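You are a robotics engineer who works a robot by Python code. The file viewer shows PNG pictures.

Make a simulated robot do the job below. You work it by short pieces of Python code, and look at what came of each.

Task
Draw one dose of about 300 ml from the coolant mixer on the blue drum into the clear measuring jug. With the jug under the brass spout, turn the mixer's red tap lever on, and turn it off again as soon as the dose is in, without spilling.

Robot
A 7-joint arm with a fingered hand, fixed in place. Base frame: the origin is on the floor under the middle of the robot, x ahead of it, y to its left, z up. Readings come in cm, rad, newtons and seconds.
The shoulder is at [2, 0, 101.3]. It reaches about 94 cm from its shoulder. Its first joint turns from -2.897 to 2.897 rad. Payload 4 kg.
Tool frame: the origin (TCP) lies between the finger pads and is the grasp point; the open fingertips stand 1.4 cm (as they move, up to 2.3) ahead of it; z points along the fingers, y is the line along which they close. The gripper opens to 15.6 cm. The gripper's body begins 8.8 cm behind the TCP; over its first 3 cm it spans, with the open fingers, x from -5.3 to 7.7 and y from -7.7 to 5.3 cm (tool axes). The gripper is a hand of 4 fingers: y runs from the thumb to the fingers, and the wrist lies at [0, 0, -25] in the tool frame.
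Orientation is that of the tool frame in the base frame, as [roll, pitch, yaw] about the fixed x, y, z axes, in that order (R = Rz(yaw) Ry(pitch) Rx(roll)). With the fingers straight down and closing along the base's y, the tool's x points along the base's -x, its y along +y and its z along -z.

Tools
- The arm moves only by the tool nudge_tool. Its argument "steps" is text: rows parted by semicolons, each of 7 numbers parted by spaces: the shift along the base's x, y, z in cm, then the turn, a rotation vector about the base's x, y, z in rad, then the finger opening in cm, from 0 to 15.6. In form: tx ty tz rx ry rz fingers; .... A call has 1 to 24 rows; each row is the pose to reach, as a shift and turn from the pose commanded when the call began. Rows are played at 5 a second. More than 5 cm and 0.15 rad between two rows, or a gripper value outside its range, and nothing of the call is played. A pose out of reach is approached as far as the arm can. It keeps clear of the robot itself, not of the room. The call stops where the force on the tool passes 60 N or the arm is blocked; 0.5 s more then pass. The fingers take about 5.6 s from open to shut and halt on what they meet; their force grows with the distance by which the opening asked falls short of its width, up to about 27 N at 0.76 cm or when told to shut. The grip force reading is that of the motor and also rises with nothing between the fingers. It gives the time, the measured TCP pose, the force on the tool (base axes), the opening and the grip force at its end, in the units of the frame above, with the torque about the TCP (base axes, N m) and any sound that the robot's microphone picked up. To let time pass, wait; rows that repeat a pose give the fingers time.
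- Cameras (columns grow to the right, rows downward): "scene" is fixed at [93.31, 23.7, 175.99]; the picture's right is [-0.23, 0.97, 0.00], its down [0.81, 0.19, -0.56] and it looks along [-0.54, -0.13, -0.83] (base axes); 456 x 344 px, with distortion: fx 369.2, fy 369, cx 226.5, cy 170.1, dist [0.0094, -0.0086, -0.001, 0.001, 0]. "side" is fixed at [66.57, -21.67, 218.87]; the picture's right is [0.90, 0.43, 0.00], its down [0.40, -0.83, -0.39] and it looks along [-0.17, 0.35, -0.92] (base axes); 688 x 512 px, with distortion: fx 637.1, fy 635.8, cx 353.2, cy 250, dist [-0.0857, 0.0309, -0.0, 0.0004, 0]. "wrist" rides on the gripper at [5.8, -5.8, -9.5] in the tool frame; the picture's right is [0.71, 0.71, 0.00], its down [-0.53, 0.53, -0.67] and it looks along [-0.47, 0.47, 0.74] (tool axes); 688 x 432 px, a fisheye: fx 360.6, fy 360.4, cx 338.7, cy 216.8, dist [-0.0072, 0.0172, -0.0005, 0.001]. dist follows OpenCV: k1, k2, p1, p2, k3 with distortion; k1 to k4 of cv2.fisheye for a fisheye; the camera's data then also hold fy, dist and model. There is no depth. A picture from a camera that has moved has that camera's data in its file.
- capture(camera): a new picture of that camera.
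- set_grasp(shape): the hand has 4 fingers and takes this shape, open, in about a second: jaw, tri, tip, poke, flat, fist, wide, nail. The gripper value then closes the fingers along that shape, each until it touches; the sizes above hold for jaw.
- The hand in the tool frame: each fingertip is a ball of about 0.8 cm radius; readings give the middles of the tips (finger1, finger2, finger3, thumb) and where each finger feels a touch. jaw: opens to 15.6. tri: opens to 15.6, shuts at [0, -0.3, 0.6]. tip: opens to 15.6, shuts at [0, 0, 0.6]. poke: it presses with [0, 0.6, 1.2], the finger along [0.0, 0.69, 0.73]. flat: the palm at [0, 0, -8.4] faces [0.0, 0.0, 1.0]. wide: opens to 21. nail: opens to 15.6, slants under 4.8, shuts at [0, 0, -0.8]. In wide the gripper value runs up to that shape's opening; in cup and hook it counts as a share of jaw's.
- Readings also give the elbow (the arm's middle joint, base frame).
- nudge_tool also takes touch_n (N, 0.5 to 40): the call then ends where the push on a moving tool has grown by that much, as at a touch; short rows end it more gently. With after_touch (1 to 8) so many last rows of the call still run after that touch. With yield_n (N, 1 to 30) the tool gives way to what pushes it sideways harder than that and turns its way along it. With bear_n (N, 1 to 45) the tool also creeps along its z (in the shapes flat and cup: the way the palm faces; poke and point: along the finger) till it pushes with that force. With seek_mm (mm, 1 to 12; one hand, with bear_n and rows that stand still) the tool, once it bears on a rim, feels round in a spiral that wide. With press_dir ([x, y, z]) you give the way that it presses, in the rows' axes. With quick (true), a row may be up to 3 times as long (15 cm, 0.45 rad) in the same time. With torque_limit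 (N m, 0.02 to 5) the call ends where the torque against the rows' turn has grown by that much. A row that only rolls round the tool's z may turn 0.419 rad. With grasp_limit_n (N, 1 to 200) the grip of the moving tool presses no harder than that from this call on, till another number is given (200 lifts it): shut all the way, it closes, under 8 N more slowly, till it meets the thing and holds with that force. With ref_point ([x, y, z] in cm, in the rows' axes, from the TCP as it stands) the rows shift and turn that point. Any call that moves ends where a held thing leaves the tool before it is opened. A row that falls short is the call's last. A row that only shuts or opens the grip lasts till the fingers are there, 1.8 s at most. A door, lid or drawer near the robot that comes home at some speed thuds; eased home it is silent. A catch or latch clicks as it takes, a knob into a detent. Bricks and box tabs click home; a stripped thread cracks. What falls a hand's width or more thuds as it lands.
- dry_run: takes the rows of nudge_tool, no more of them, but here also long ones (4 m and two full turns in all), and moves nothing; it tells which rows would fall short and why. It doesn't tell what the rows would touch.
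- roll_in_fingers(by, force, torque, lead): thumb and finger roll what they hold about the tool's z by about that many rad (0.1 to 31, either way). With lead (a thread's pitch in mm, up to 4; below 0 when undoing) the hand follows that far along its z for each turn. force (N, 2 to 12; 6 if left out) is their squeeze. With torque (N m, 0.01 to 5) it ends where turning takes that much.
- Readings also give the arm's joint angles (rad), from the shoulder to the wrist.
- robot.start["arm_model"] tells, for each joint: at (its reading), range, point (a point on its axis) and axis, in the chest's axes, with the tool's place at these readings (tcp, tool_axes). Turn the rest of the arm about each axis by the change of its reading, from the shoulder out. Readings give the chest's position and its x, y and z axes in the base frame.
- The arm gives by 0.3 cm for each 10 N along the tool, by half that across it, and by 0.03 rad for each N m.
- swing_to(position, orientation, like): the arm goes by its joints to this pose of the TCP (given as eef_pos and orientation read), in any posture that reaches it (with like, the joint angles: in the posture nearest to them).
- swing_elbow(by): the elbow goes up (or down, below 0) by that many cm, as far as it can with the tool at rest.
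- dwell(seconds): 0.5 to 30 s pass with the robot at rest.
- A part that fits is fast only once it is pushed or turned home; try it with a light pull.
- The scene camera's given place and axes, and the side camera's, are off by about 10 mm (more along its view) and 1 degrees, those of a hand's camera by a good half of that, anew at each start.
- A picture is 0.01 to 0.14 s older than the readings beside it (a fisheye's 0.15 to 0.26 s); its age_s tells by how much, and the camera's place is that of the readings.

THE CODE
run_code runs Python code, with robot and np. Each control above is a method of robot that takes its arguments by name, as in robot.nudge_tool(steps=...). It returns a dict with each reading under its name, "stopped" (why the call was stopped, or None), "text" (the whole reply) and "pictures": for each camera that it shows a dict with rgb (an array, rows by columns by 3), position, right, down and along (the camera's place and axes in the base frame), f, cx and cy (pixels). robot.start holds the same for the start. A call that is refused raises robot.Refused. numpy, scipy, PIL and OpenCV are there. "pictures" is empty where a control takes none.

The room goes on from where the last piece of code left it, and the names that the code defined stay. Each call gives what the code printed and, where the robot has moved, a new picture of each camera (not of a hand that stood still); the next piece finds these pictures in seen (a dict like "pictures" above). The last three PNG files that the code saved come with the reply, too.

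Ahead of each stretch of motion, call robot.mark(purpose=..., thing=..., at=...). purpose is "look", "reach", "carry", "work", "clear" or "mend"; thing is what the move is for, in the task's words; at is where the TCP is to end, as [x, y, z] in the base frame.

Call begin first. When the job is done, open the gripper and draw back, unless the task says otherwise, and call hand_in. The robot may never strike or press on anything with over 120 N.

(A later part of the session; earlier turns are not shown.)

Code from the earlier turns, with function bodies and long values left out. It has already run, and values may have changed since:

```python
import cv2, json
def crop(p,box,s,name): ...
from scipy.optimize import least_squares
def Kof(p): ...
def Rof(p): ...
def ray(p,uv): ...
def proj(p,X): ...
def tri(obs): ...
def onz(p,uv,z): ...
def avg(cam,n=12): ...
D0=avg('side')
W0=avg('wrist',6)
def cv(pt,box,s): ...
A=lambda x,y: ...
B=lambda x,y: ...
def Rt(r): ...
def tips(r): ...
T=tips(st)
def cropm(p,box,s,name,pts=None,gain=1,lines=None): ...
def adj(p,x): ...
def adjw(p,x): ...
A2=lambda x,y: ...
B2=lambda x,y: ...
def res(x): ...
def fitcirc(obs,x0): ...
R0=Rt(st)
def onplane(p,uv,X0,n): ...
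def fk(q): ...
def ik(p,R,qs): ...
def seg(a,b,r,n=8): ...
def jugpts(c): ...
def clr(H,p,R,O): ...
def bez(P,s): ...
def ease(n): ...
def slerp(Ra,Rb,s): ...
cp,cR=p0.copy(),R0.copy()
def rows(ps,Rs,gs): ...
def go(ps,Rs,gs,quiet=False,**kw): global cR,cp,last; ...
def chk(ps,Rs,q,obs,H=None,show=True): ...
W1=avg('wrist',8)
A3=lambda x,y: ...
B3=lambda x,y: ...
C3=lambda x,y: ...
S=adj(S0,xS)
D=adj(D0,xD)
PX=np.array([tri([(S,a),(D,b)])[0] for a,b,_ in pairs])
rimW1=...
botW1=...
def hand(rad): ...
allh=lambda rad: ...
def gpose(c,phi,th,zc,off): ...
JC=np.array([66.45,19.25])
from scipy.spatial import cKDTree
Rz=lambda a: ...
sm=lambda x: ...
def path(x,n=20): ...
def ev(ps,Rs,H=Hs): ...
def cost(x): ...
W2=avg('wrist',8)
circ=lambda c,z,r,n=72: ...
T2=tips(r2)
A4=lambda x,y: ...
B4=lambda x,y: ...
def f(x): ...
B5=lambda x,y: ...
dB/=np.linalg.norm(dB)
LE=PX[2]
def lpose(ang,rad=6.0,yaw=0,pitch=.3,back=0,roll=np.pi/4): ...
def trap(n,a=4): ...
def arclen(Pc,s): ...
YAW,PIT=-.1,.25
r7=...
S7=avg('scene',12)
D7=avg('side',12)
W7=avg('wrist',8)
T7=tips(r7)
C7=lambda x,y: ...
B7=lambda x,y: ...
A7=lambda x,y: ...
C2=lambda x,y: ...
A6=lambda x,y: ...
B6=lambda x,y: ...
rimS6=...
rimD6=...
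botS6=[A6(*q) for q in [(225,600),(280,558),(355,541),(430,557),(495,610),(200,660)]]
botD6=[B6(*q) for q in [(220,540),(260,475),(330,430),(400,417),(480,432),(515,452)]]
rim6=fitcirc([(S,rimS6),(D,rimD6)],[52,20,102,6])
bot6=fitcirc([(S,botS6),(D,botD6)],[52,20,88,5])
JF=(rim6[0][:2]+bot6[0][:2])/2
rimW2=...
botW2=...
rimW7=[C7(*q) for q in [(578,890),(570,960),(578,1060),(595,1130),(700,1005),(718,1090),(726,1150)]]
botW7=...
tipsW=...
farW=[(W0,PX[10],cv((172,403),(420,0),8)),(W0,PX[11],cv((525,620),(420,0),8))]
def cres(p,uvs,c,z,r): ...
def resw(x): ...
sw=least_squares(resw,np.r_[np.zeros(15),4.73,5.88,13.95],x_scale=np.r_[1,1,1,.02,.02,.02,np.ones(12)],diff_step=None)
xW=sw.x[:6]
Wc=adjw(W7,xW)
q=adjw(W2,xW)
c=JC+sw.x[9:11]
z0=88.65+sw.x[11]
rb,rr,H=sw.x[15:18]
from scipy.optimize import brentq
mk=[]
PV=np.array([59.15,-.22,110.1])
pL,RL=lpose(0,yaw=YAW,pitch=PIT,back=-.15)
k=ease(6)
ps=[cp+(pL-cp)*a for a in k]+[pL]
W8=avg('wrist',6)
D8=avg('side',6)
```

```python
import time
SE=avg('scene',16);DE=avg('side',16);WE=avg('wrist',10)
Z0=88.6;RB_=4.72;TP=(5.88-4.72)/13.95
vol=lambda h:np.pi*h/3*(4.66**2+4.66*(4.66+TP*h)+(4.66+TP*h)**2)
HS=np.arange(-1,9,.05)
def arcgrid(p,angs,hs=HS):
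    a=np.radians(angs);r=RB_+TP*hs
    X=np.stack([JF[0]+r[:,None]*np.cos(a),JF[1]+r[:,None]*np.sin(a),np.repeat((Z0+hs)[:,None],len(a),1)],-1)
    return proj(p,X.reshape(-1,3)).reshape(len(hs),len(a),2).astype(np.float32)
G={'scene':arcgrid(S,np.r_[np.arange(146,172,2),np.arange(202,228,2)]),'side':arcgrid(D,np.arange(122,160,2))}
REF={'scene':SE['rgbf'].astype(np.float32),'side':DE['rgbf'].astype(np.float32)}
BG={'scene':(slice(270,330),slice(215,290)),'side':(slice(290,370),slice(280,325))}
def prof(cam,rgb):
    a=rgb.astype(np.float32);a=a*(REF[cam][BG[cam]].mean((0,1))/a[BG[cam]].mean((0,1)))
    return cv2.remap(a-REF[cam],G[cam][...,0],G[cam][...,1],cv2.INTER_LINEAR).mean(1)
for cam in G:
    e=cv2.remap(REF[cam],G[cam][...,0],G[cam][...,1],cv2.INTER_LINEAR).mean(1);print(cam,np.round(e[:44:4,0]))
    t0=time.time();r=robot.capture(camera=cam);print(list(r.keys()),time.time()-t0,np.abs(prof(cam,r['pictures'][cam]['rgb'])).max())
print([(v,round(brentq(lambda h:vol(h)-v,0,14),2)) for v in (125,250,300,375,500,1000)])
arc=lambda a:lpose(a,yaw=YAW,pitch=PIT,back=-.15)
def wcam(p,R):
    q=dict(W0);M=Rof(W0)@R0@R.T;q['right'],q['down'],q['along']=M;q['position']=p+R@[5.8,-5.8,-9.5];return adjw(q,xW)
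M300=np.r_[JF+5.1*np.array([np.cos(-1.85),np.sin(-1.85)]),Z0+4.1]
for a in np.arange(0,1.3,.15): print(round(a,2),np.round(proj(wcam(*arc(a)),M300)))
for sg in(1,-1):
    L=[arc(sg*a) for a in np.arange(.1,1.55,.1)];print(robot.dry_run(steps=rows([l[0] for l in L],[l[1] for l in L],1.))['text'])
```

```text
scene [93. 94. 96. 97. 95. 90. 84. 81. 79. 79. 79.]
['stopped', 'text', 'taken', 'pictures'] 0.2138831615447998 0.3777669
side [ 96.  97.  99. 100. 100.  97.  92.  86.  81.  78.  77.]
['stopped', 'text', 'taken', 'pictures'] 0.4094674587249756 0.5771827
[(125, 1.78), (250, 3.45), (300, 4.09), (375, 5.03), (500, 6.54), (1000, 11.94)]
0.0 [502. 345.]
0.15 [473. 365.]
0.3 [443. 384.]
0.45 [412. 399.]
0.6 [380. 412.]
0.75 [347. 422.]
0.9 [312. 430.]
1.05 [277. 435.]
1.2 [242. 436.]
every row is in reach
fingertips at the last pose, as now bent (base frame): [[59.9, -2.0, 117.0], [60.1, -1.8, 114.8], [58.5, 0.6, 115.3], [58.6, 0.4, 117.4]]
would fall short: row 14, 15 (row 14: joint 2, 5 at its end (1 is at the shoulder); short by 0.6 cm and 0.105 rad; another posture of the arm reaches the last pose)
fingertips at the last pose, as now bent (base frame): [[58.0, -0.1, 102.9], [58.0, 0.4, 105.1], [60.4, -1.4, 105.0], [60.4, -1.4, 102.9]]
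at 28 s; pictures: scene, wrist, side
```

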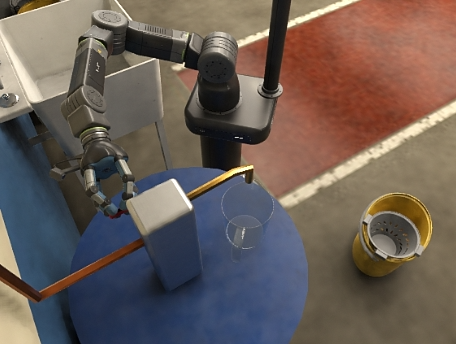

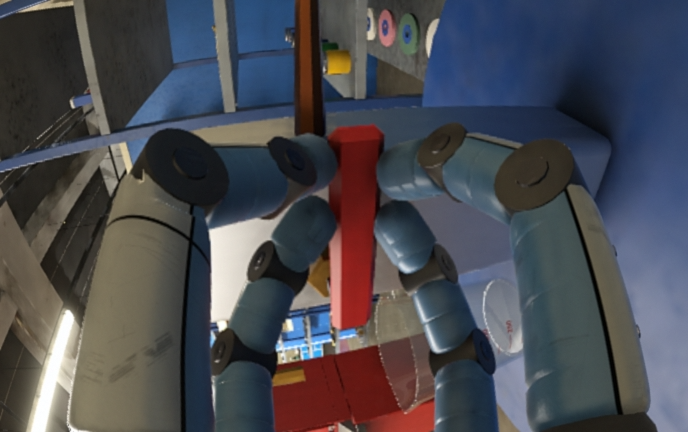

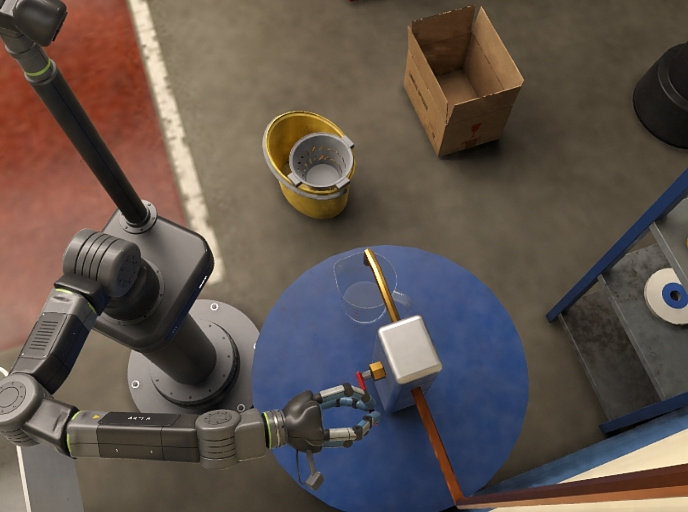

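```python
robot.mark(purpose='work',thing='red tap lever',at=[float(v) for v in arc(.3)[0]])
L=[arc(a) for a in (.03,.07,.12,.18,.24,.3)]
r9=go([l[0] for l in L],[l[1] for l in L],1.,touch_n=14)
```

```text
t: 30.0
eef_pos: [62.68, -4.61, 111.96]
orientation: [-1.796, 0.448, -1.075]
ft_force: [1.0, -1.4, -3.6]
ft_torque: [-0.03, -0.01, -0.1]
grip_width: 3.0
grip_force: 19.7
shape: jaw
fingertips: [[1.79, 0.31, 0.33], [0.27, 1.86, 0.36], [-1.5, -0.4, 0.24], [0.0, -1.86, 0.43]]
touch: [[1.51, 0.0, 0.64], [-0.08, 1.49, 0.28], [-1.21, 0.03, 0.32], [0.26, -1.42, 0.55]]
joint angles: [-1.662, -1.297, -1.339, 1.871, 2.325, -0.367, 0.03]
elbow: [8.42, -30.65, 110.73]
joints allow a turn about the tool's z of: [3.316, -3.142]
chest position: [0.03, 0.1, 101.3]
chest axes: [[1.0, 0.0, -0.0001], [0.0, 1.0, 0.0], [0.0001, 0.0, 1.0]]
at 30 s; pictures: scene, wrist, side
```

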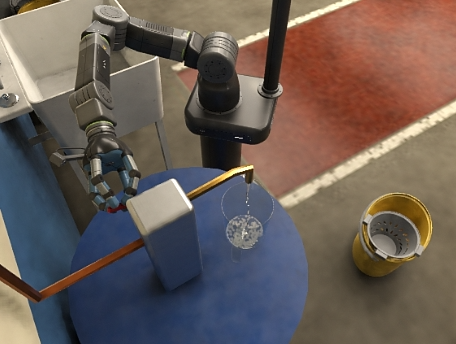

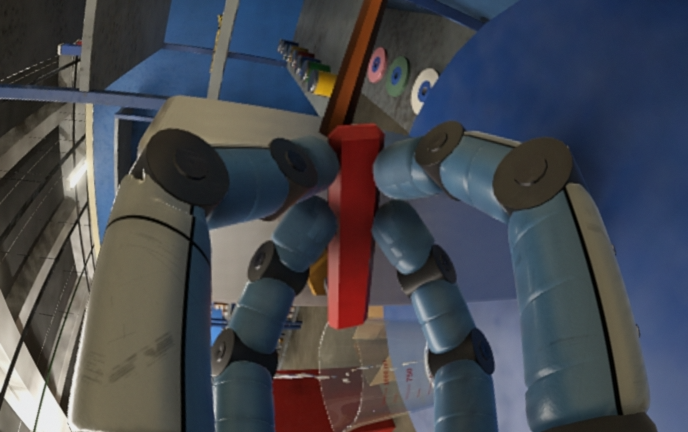

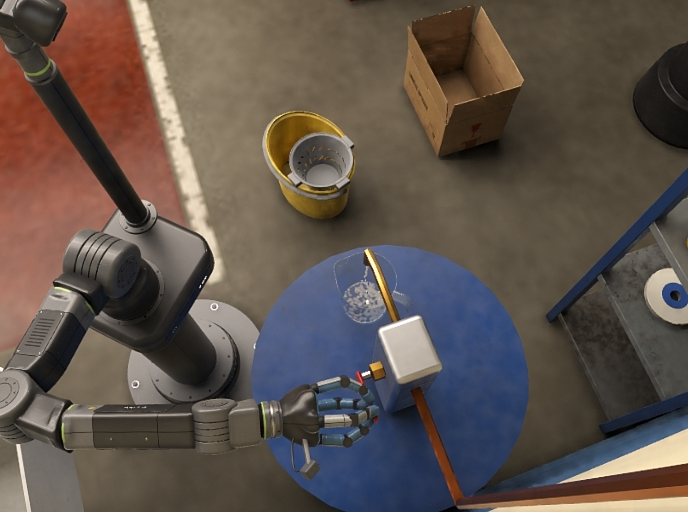

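```python
a=robot.capture(camera='scene');b=robot.capture(camera='side')
print(a['taken'],b['taken'])
pa=prof('scene',a['pictures']['scene']['rgb']);pb=prof('side',b['pictures']['side']['rgb'])
print(np.round(np.c_[HS,pa[:,0],pb[:,0]][10:90:3],1))
cropm(a['pictures']['scene'],(210,170,285,265),7,'a.png');cropm(b['pictures']['side'],(325,245,410,330),7,'b.png')
```

```text
[[-5.000e-01  1.309e+02  1.323e+02]
 [-3.000e-01  1.291e+02  1.296e+02]
 [-2.000e-01  1.290e+02  1.274e+02]
 [-0.000e+00  1.299e+02  1.262e+02]
 [ 1.000e-01  1.292e+02  1.258e+02]
 [ 3.000e-01  1.241e+02  1.261e+02]
 [ 4.000e-01  1.111e+02  1.248e+02]
 [ 6.000e-01  8.860e+01  1.201e+02]
 [ 7.000e-01  6.170e+01  1.083e+02]
 [ 9.000e-01  3.570e+01  8.840e+01]
 [ 1.000e+00  1.640e+01  6.400e+01]
 [ 1.200e+00  4.700e+00  4.030e+01]
 [ 1.300e+00 -1.100e+00  2.190e+01]
 [ 1.500e+00 -2.100e+00  1.050e+01]
 [ 1.600e+00 -1.700e+00  3.600e+00]
 [ 1.800e+00 -1.200e+00  1.000e-01]
 [ 1.900e+00 -9.000e-01 -1.200e+00]
 [ 2.100e+00 -7.000e-01 -1.200e+00]
 [ 2.200e+00 -6.000e-01 -9.000e-01]
 [ 2.400e+00 -5.000e-01 -7.000e-01]
 [ 2.500e+00 -4.000e-01 -5.000e-01]
 [ 2.700e+00 -3.000e-01 -4.000e-01]
 [ 2.800e+00 -2.000e-01 -4.000e-01]
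 [ 3.000e+00 -2.000e-01 -4.000e-01]
 [ 3.100e+00 -4.000e-01 -5.000e-01]
 [ 3.300e+00 -5.000e-01 -6.000e-01]
 [ 3.400e+00 -5.000e-01 -5.000e-01]]
at 33 s; pictures: a.png, b.png
```

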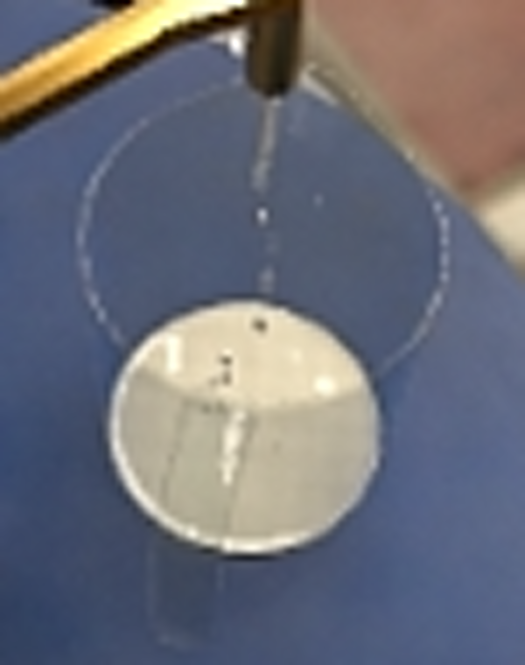

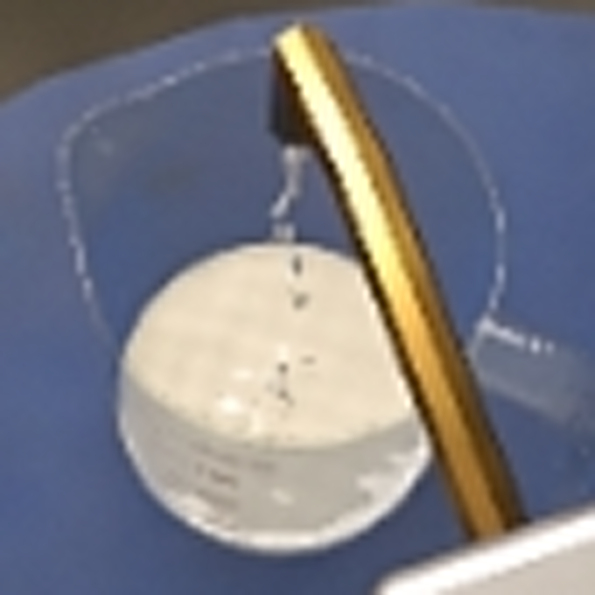

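```python
def level(cam):
    p=robot.capture(camera=cam)['pictures'][cam];y=prof(cam,p['rgb'])[:,0]
    i=np.where(y>65)[0].max();top=np.median(y[max(0,i-22):max(1,i-12)]);i=np.where(y>top/2)[0].max()
    return HS[i]+.05*(y[i]-top/2)/(y[i]-y[i+1]),p
def shut():
    robot.mark(purpose='work',thing='red tap lever',at=[float(v) for v in arc(0)[0]])
    L=[arc(a) for a in (.22,.13,.06,.01,-.02,-.04)]
    return go([l[0] for l in L],[l[1] for l in L],1.,touch_n=18)
log=[];closed=False
while True:
    t=robot.dwell(seconds=.5)['t'];hs_,pS=level('scene');hd_,pD=level('side');log.append((t,hs_,hd_))
    if hs_>3.6: shut();closed=True;break
    if hs_>2.2 or len(log)>12: break
np.set_printoptions(suppress=True);print(np.round(log,2),closed)
cropm(pS,(210,170,285,265),7,'a.png');cropm(pD,(325,245,410,330),7,'b.png')
```

```text
[[36.7   1.1   1.37]
 [38.1   1.29  1.51]
 [39.4   1.43  1.68]
 [40.7   1.58  1.81]
 [42.    1.72  1.95]
 [43.3   1.89  2.11]
 [44.8   2.06  2.34]
 [46.1   2.27  2.44]] False
at 47 s; pictures: scene, wrist, side, a.png, b.png
```

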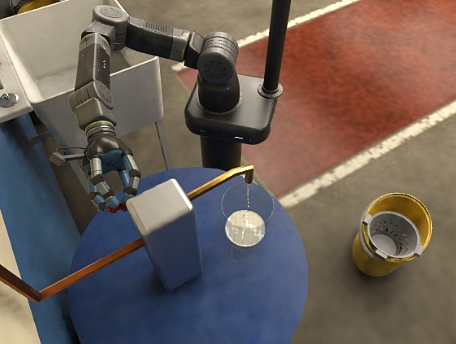

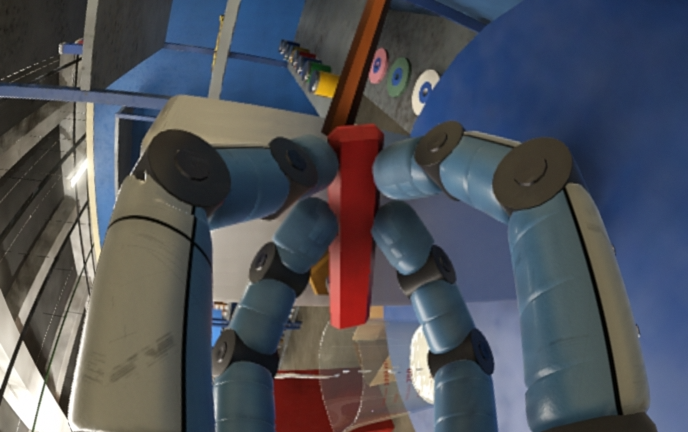

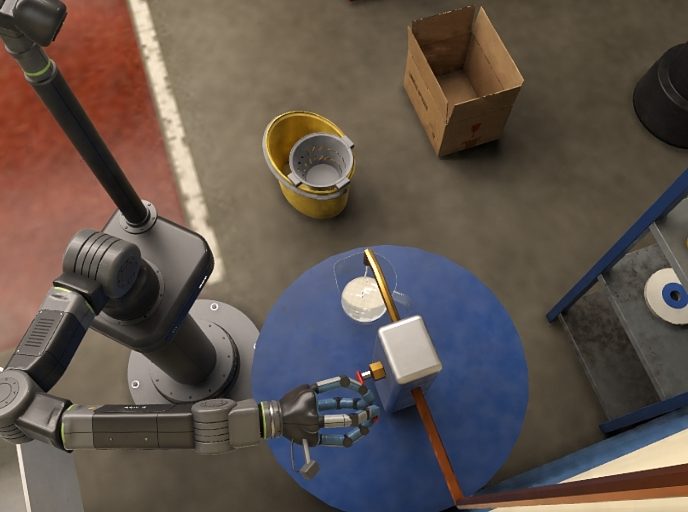

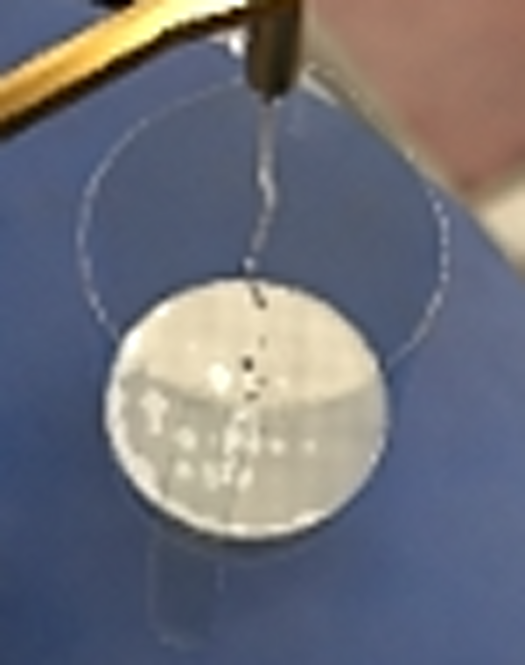

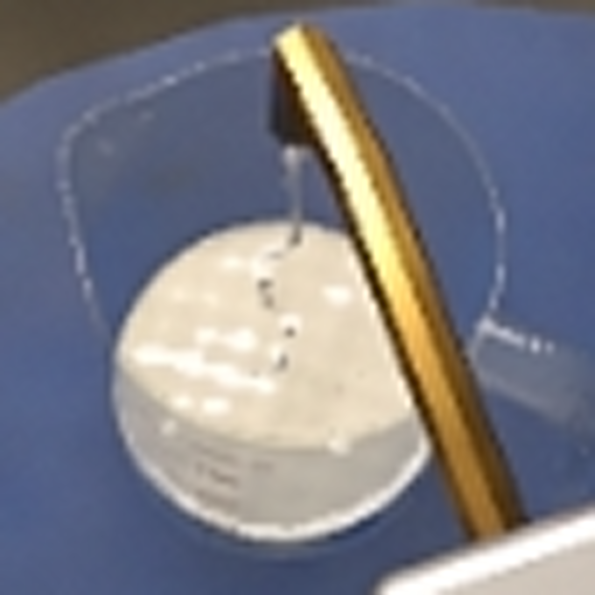

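```python
try:
    while True:
        t=robot.dwell(seconds=.5)['t'];hs_,pS=level('scene');hd_,pD=level('side');log.append((t,hs_,hd_))
        Lg=np.array(log[-4:]);V=np.median(vol((Lg[:,1]-.19+Lg[:,2]-.38)/2)+8.5*(t-Lg[:,0]))+8.5*.4
        rest=(290-V)/8.5
        if rest<1.5 or t>66:
            if rest>.55 and t<=66: robot.dwell(seconds=float(max(.5,rest-.2)))
            break
finally:
    r10=shut()
print(np.round(log[8:],2),V,rest)
```

```text
t: 65.0
eef_pos: [62.82, -4.97, 110.13]
orientation: [-1.914, 0.763, -1.142]
ft_force: [0.0, -0.7, 5.0]
ft_torque: [-0.16, -0.24, -0.09]
grip_width: 2.97
grip_force: 20.0
shape: jaw
fingertips: [[1.83, 0.08, 0.29], [0.24, 1.94, 0.42], [-1.52, -0.21, 0.15], [0.02, -1.92, 0.52]]
touch: [[1.44, -0.18, 0.59], [-0.1, 1.66, 0.29], [-1.16, 0.16, 0.24], [0.22, -1.65, 0.63]]
joint angles: [-1.689, -1.312, -1.367, 1.803, 2.498, -0.466, 0.152]
elbow: [9.53, -30.66, 110.54]
joints allow a turn about the tool's z of: [3.142, -3.316]
chest position: [0.01, 0.1, 101.3]
chest axes: [[1.0, 0.0, 0.0001], [0.0, 1.0, 0.0], [-0.0001, 0.0, 1.0]]
[[50.4   2.77  2.96]
 [51.7   2.81  3.11]
 [53.1   3.    3.24]
 [54.4   3.16  3.35]
 [55.7   3.3   3.52]
 [57.    3.4   3.68]
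 [58.4   3.57  3.87]
 [59.7   3.74  3.97]
 [61.    3.93  4.14]
 [62.4   4.12  4.25]] 287.4941343272974 0.29480772620030726
at 65 s; pictures: scene, wrist, side
```

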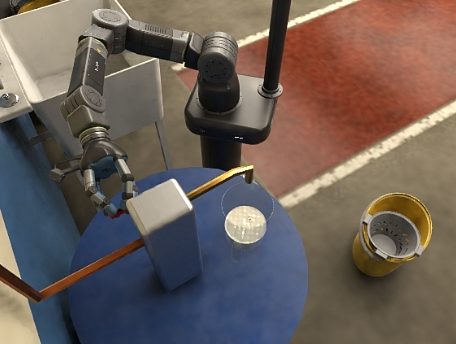

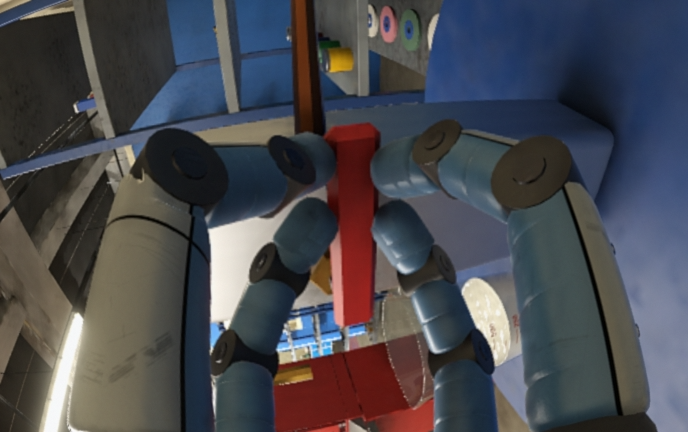

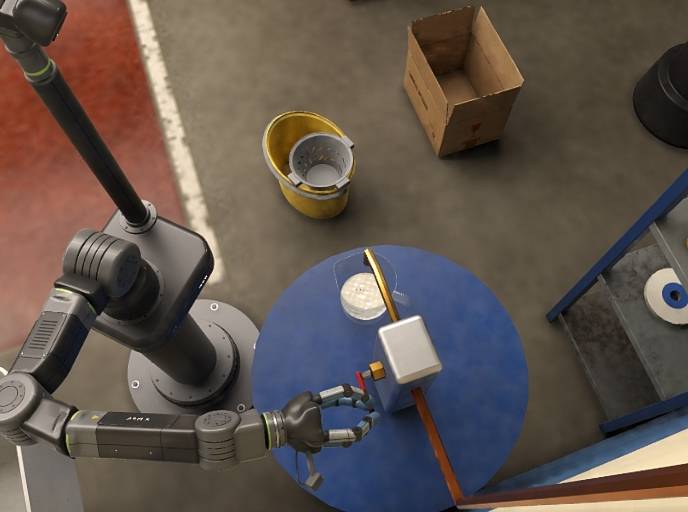

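```python
WF=avg('wrist',10);DF=avg('side',8)
print([round(level('scene')[0],2) for i in range(3)],[round(level('side')[0],2) for i in range(3)])
Lg=np.array(log);hv=np.linspace(0,8,400)
o=least_squares(lambda x:np.r_[np.interp(x[0]*(Lg[:,0]+.2-29.5),vol(hv),hv)+x[1]-Lg[:,1],np.interp(x[0]*(Lg[:,0]+.6-29.5),vol(hv),hv)+x[2]-Lg[:,2]],[8.5,.2,.4]);print(o.x,np.std(o.fun))
cropm(WF,(450,268,535,375),10,'a.png');cropm(WE,(450,268,535,375),10,'b.png');cropm(DF,(300,340,420,450),8,'c.png')
```

```text
[np.float64(4.26), np.float64(4.26), np.float64(4.26)] [np.float64(4.43), np.float64(4.43), np.float64(4.43)]
[8.46783613 0.20754523 0.39157715] 0.028648167886522944
at 65 s; pictures: a.png, b.png, c.png
```

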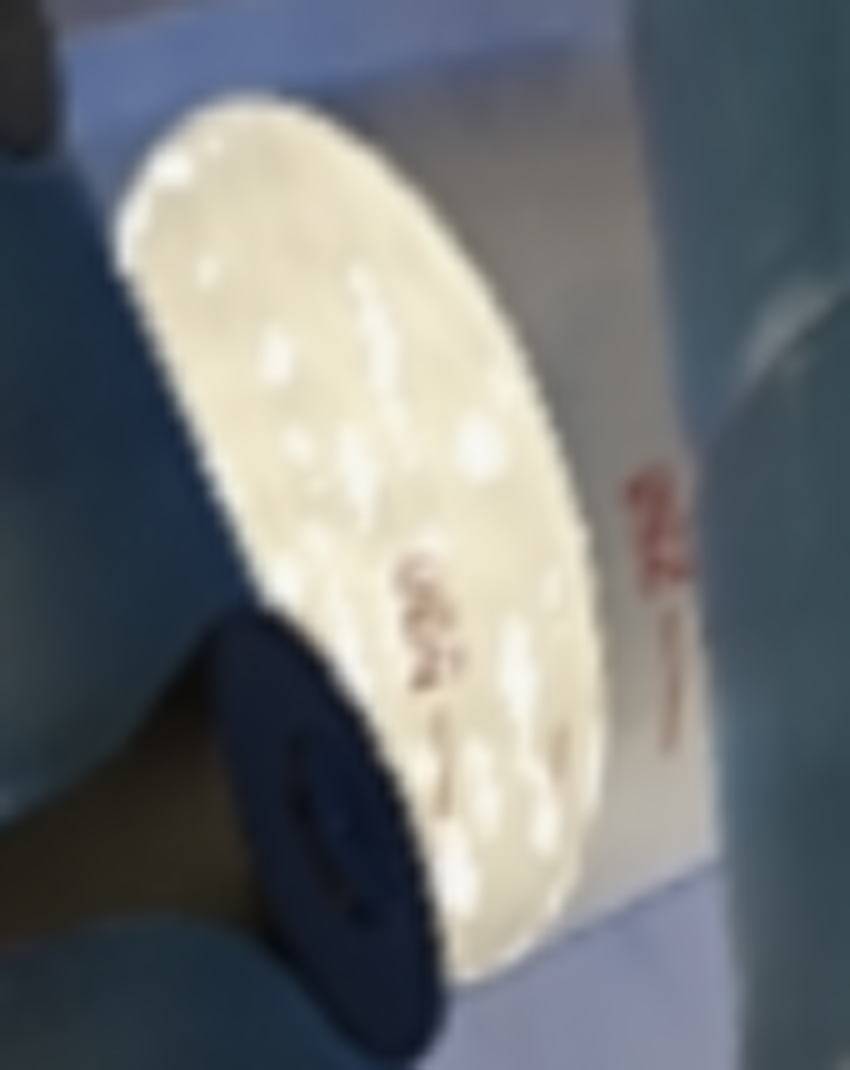

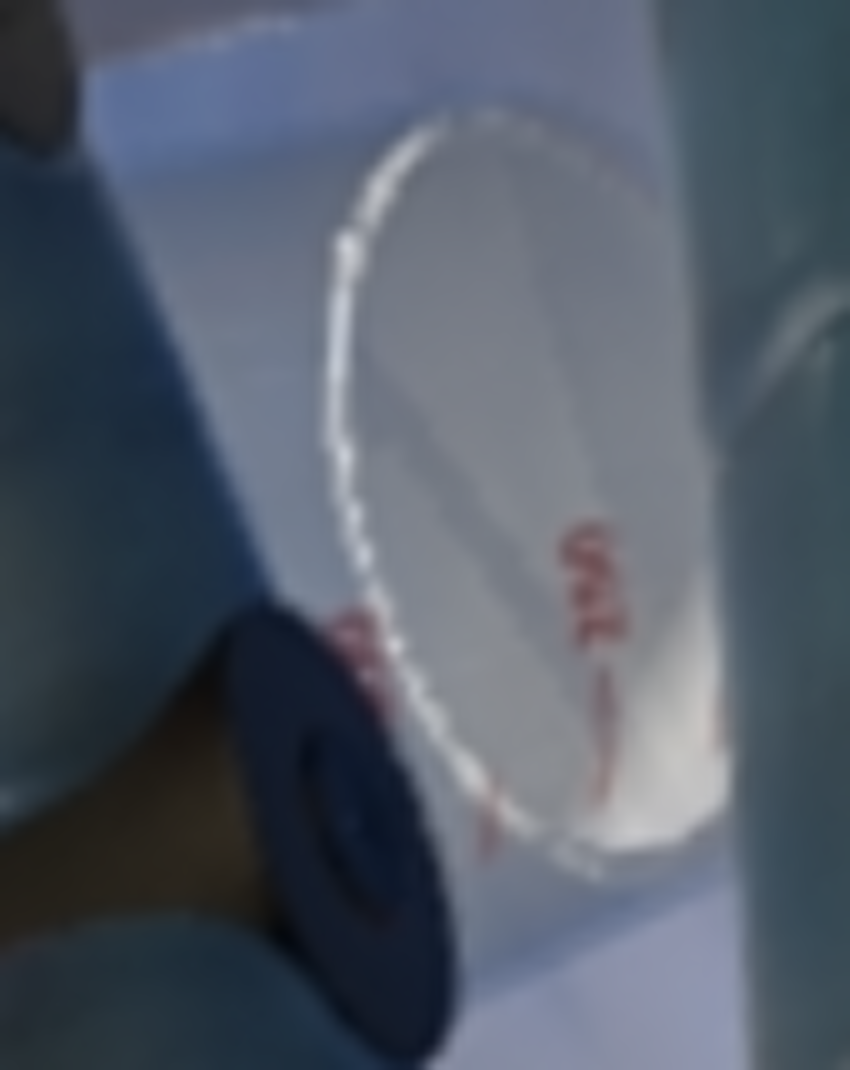

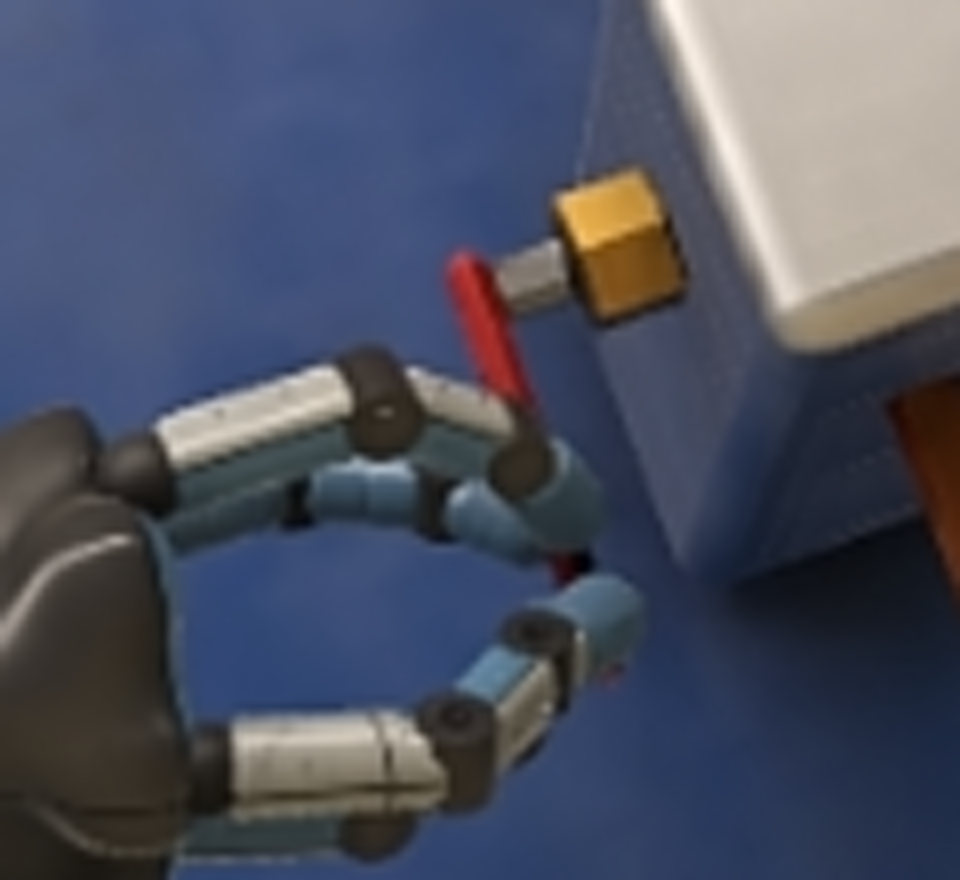

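```python
pE=cp-13*cR[:,2]
ps=[cp]+[cp+(pE-cp)*k for k in ease(8)];gs=[5.]+list(np.linspace(5.5,9,8))
tx=robot.dry_run(steps=rows(ps,[cR]*9,gs))['text'];print(tx)
if 'every row' in tx:
    robot.mark(purpose='clear',thing='red tap lever',at=[float(v) for v in pE])
    r11=go(ps,[cR]*9,gs)
    SG=avg('scene',8);DG=avg('side',8);WG=avg('wrist',6)
    print(level('scene')[0],level('side')[0])
    cropm(SG,(95,155,315,320),5,'a.png',proj(S,LE))
    cropm({'rgb':np.hstack([D0['rgb'][345:435,345:405],DG['rgb'][345:435,345:405]])},(0,0,120,90),9,'b.png')
    cropm(WG,(370,160,540,300),7,'c.png')
```

```text
every row is in reach
fingertips at the last pose, as now bent (base frame): [[53.8, -13.7, 111.8], [52.4, -11.8, 111.6], [52.9, -11.7, 114.3], [54.6, -13.3, 114.3]]
t: 68.9
eef_pos: [53.12, -12.66, 113.15]
orientation: [-1.918, 0.77, -1.137]
ft_force: [0.5, 0.3, -1.1]
ft_torque: [0.0, 0.02, 0.01]
grip_width: 8.85
grip_force: 0.0
shape: jaw
fingertips: [[5.17, 0.05, 0.56], [0.02, 5.16, 0.59], [-5.19, -0.07, 0.5], [0.01, -5.17, 0.61]]
joint angles: [-1.395, -1.424, -1.192, 1.902, 2.553, -0.71, 0.103]
elbow: [-0.07, -31.9, 107.67]
joints allow a turn about the tool's z of: [3.142, -3.142]
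chest position: [0.02, 0.1, 101.3]
chest axes: [[1.0, 0.0, 0.0], [0.0, 1.0, 0.0], [0.0, 0.0, 1.0]]
4.0022937722969845 4.135660605877643
at 69 s; pictures: scene, wrist, side, a.png, b.png, c.png
```

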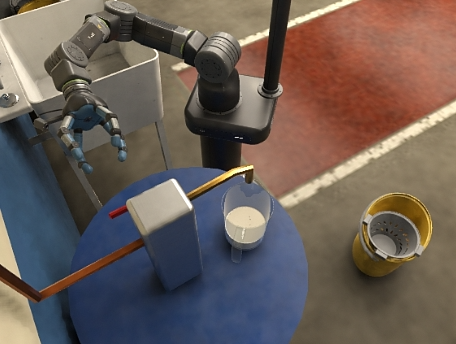

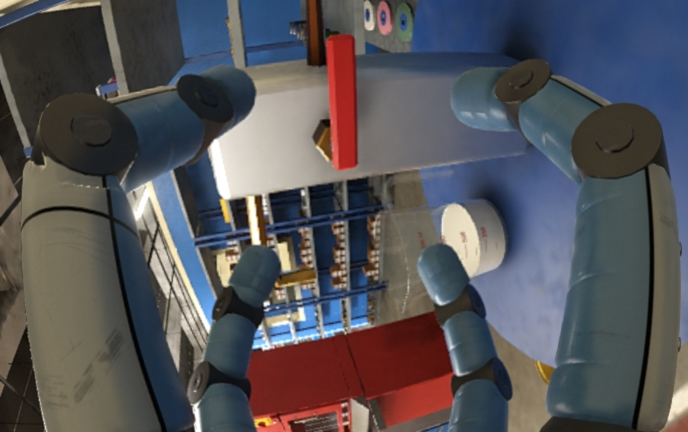

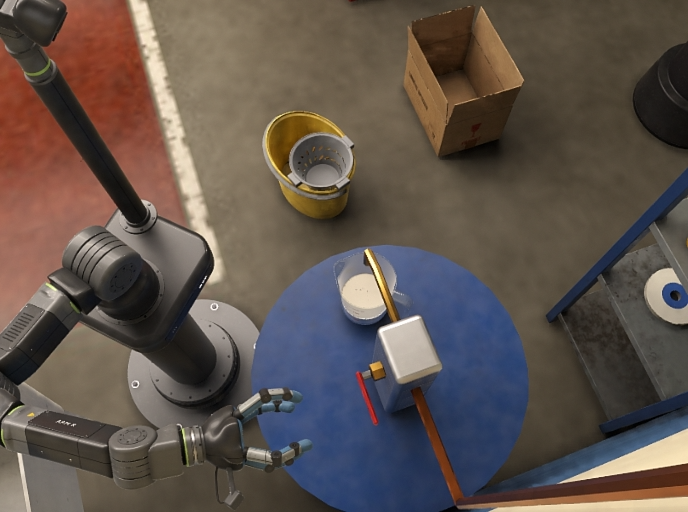

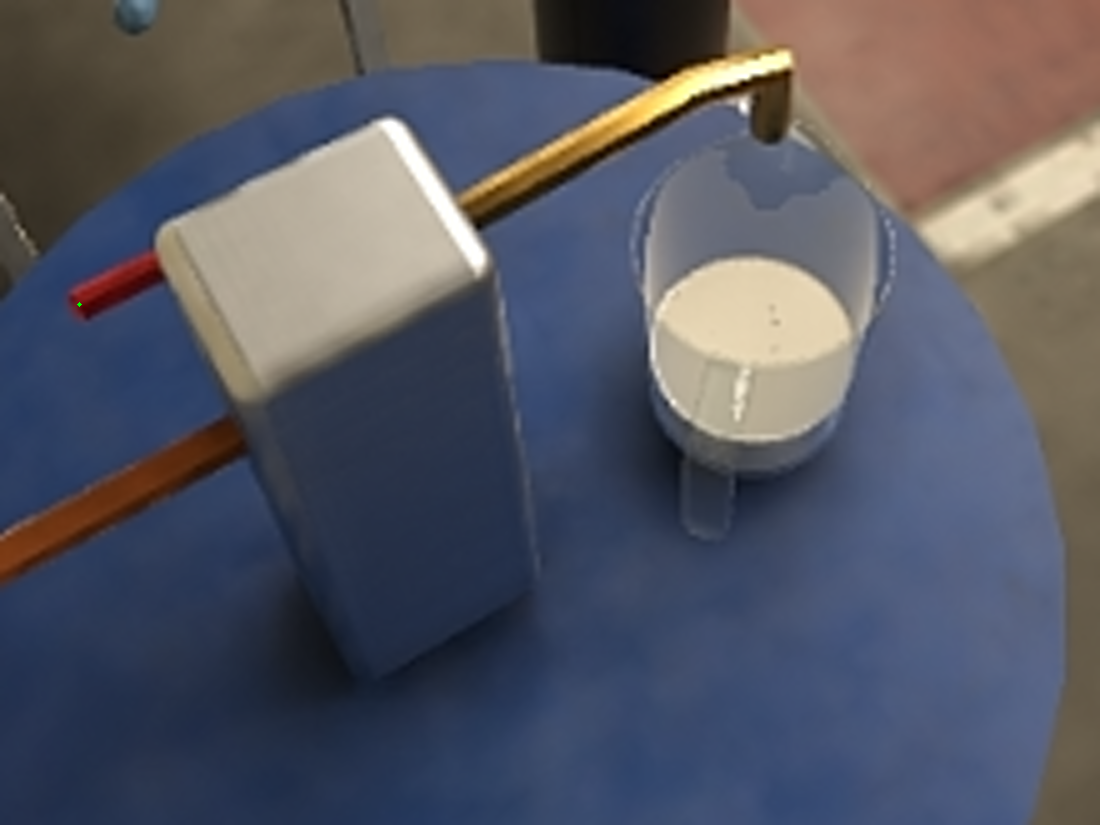

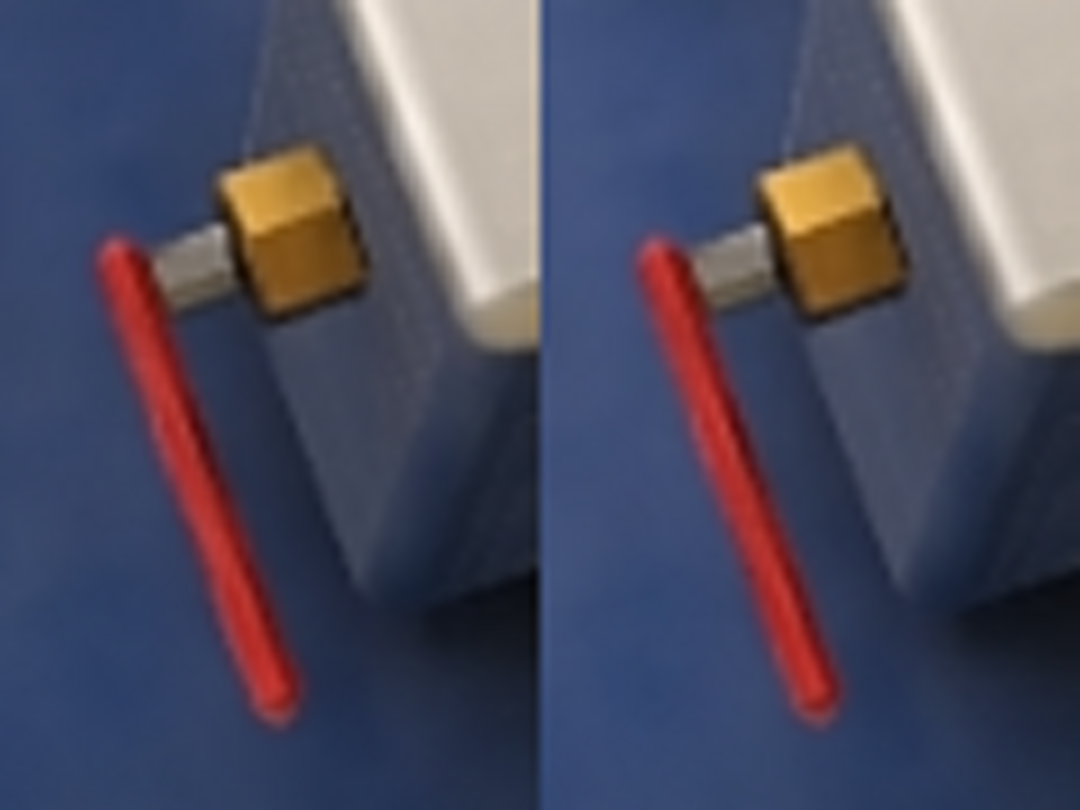

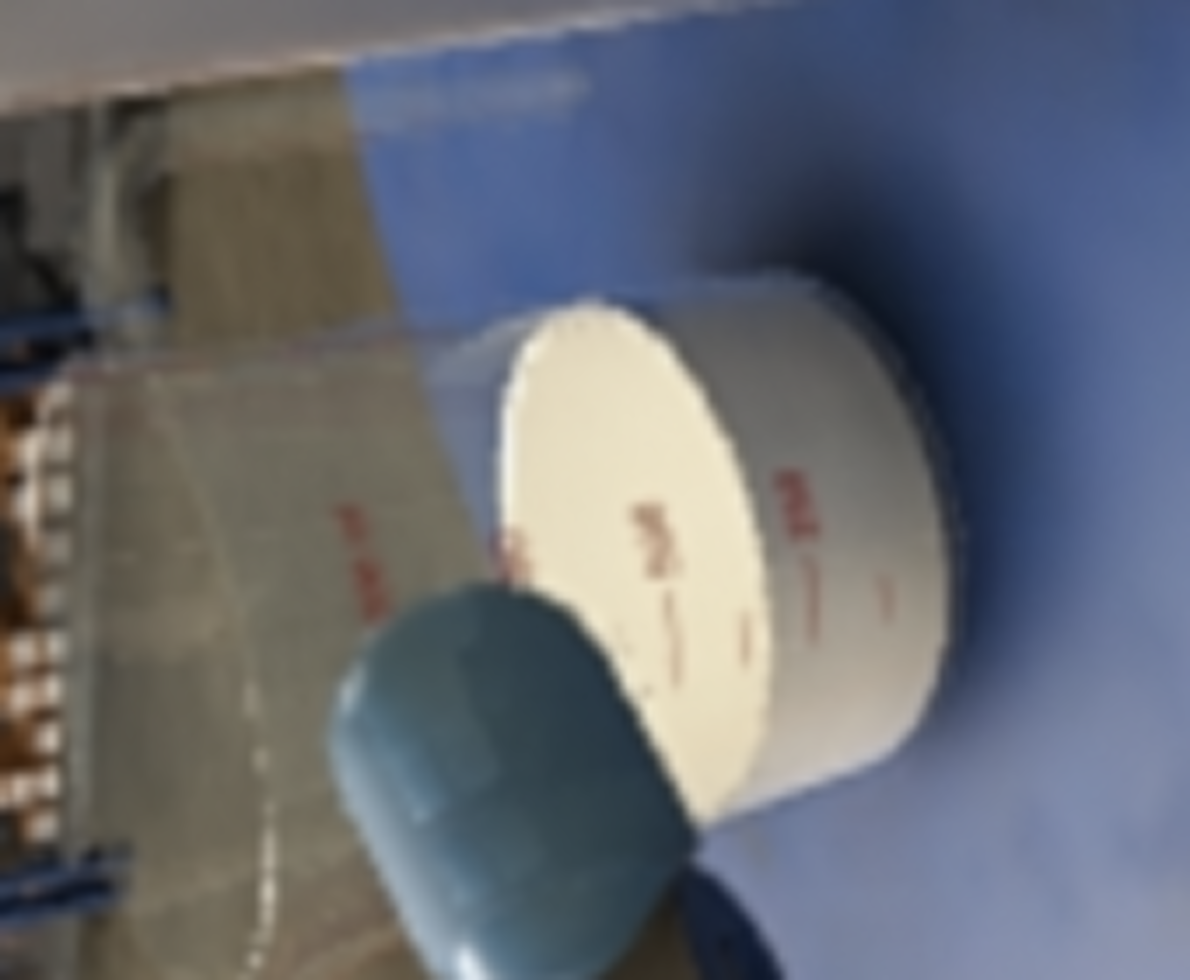

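Request:
hand_in()

```text
Handed in.
```

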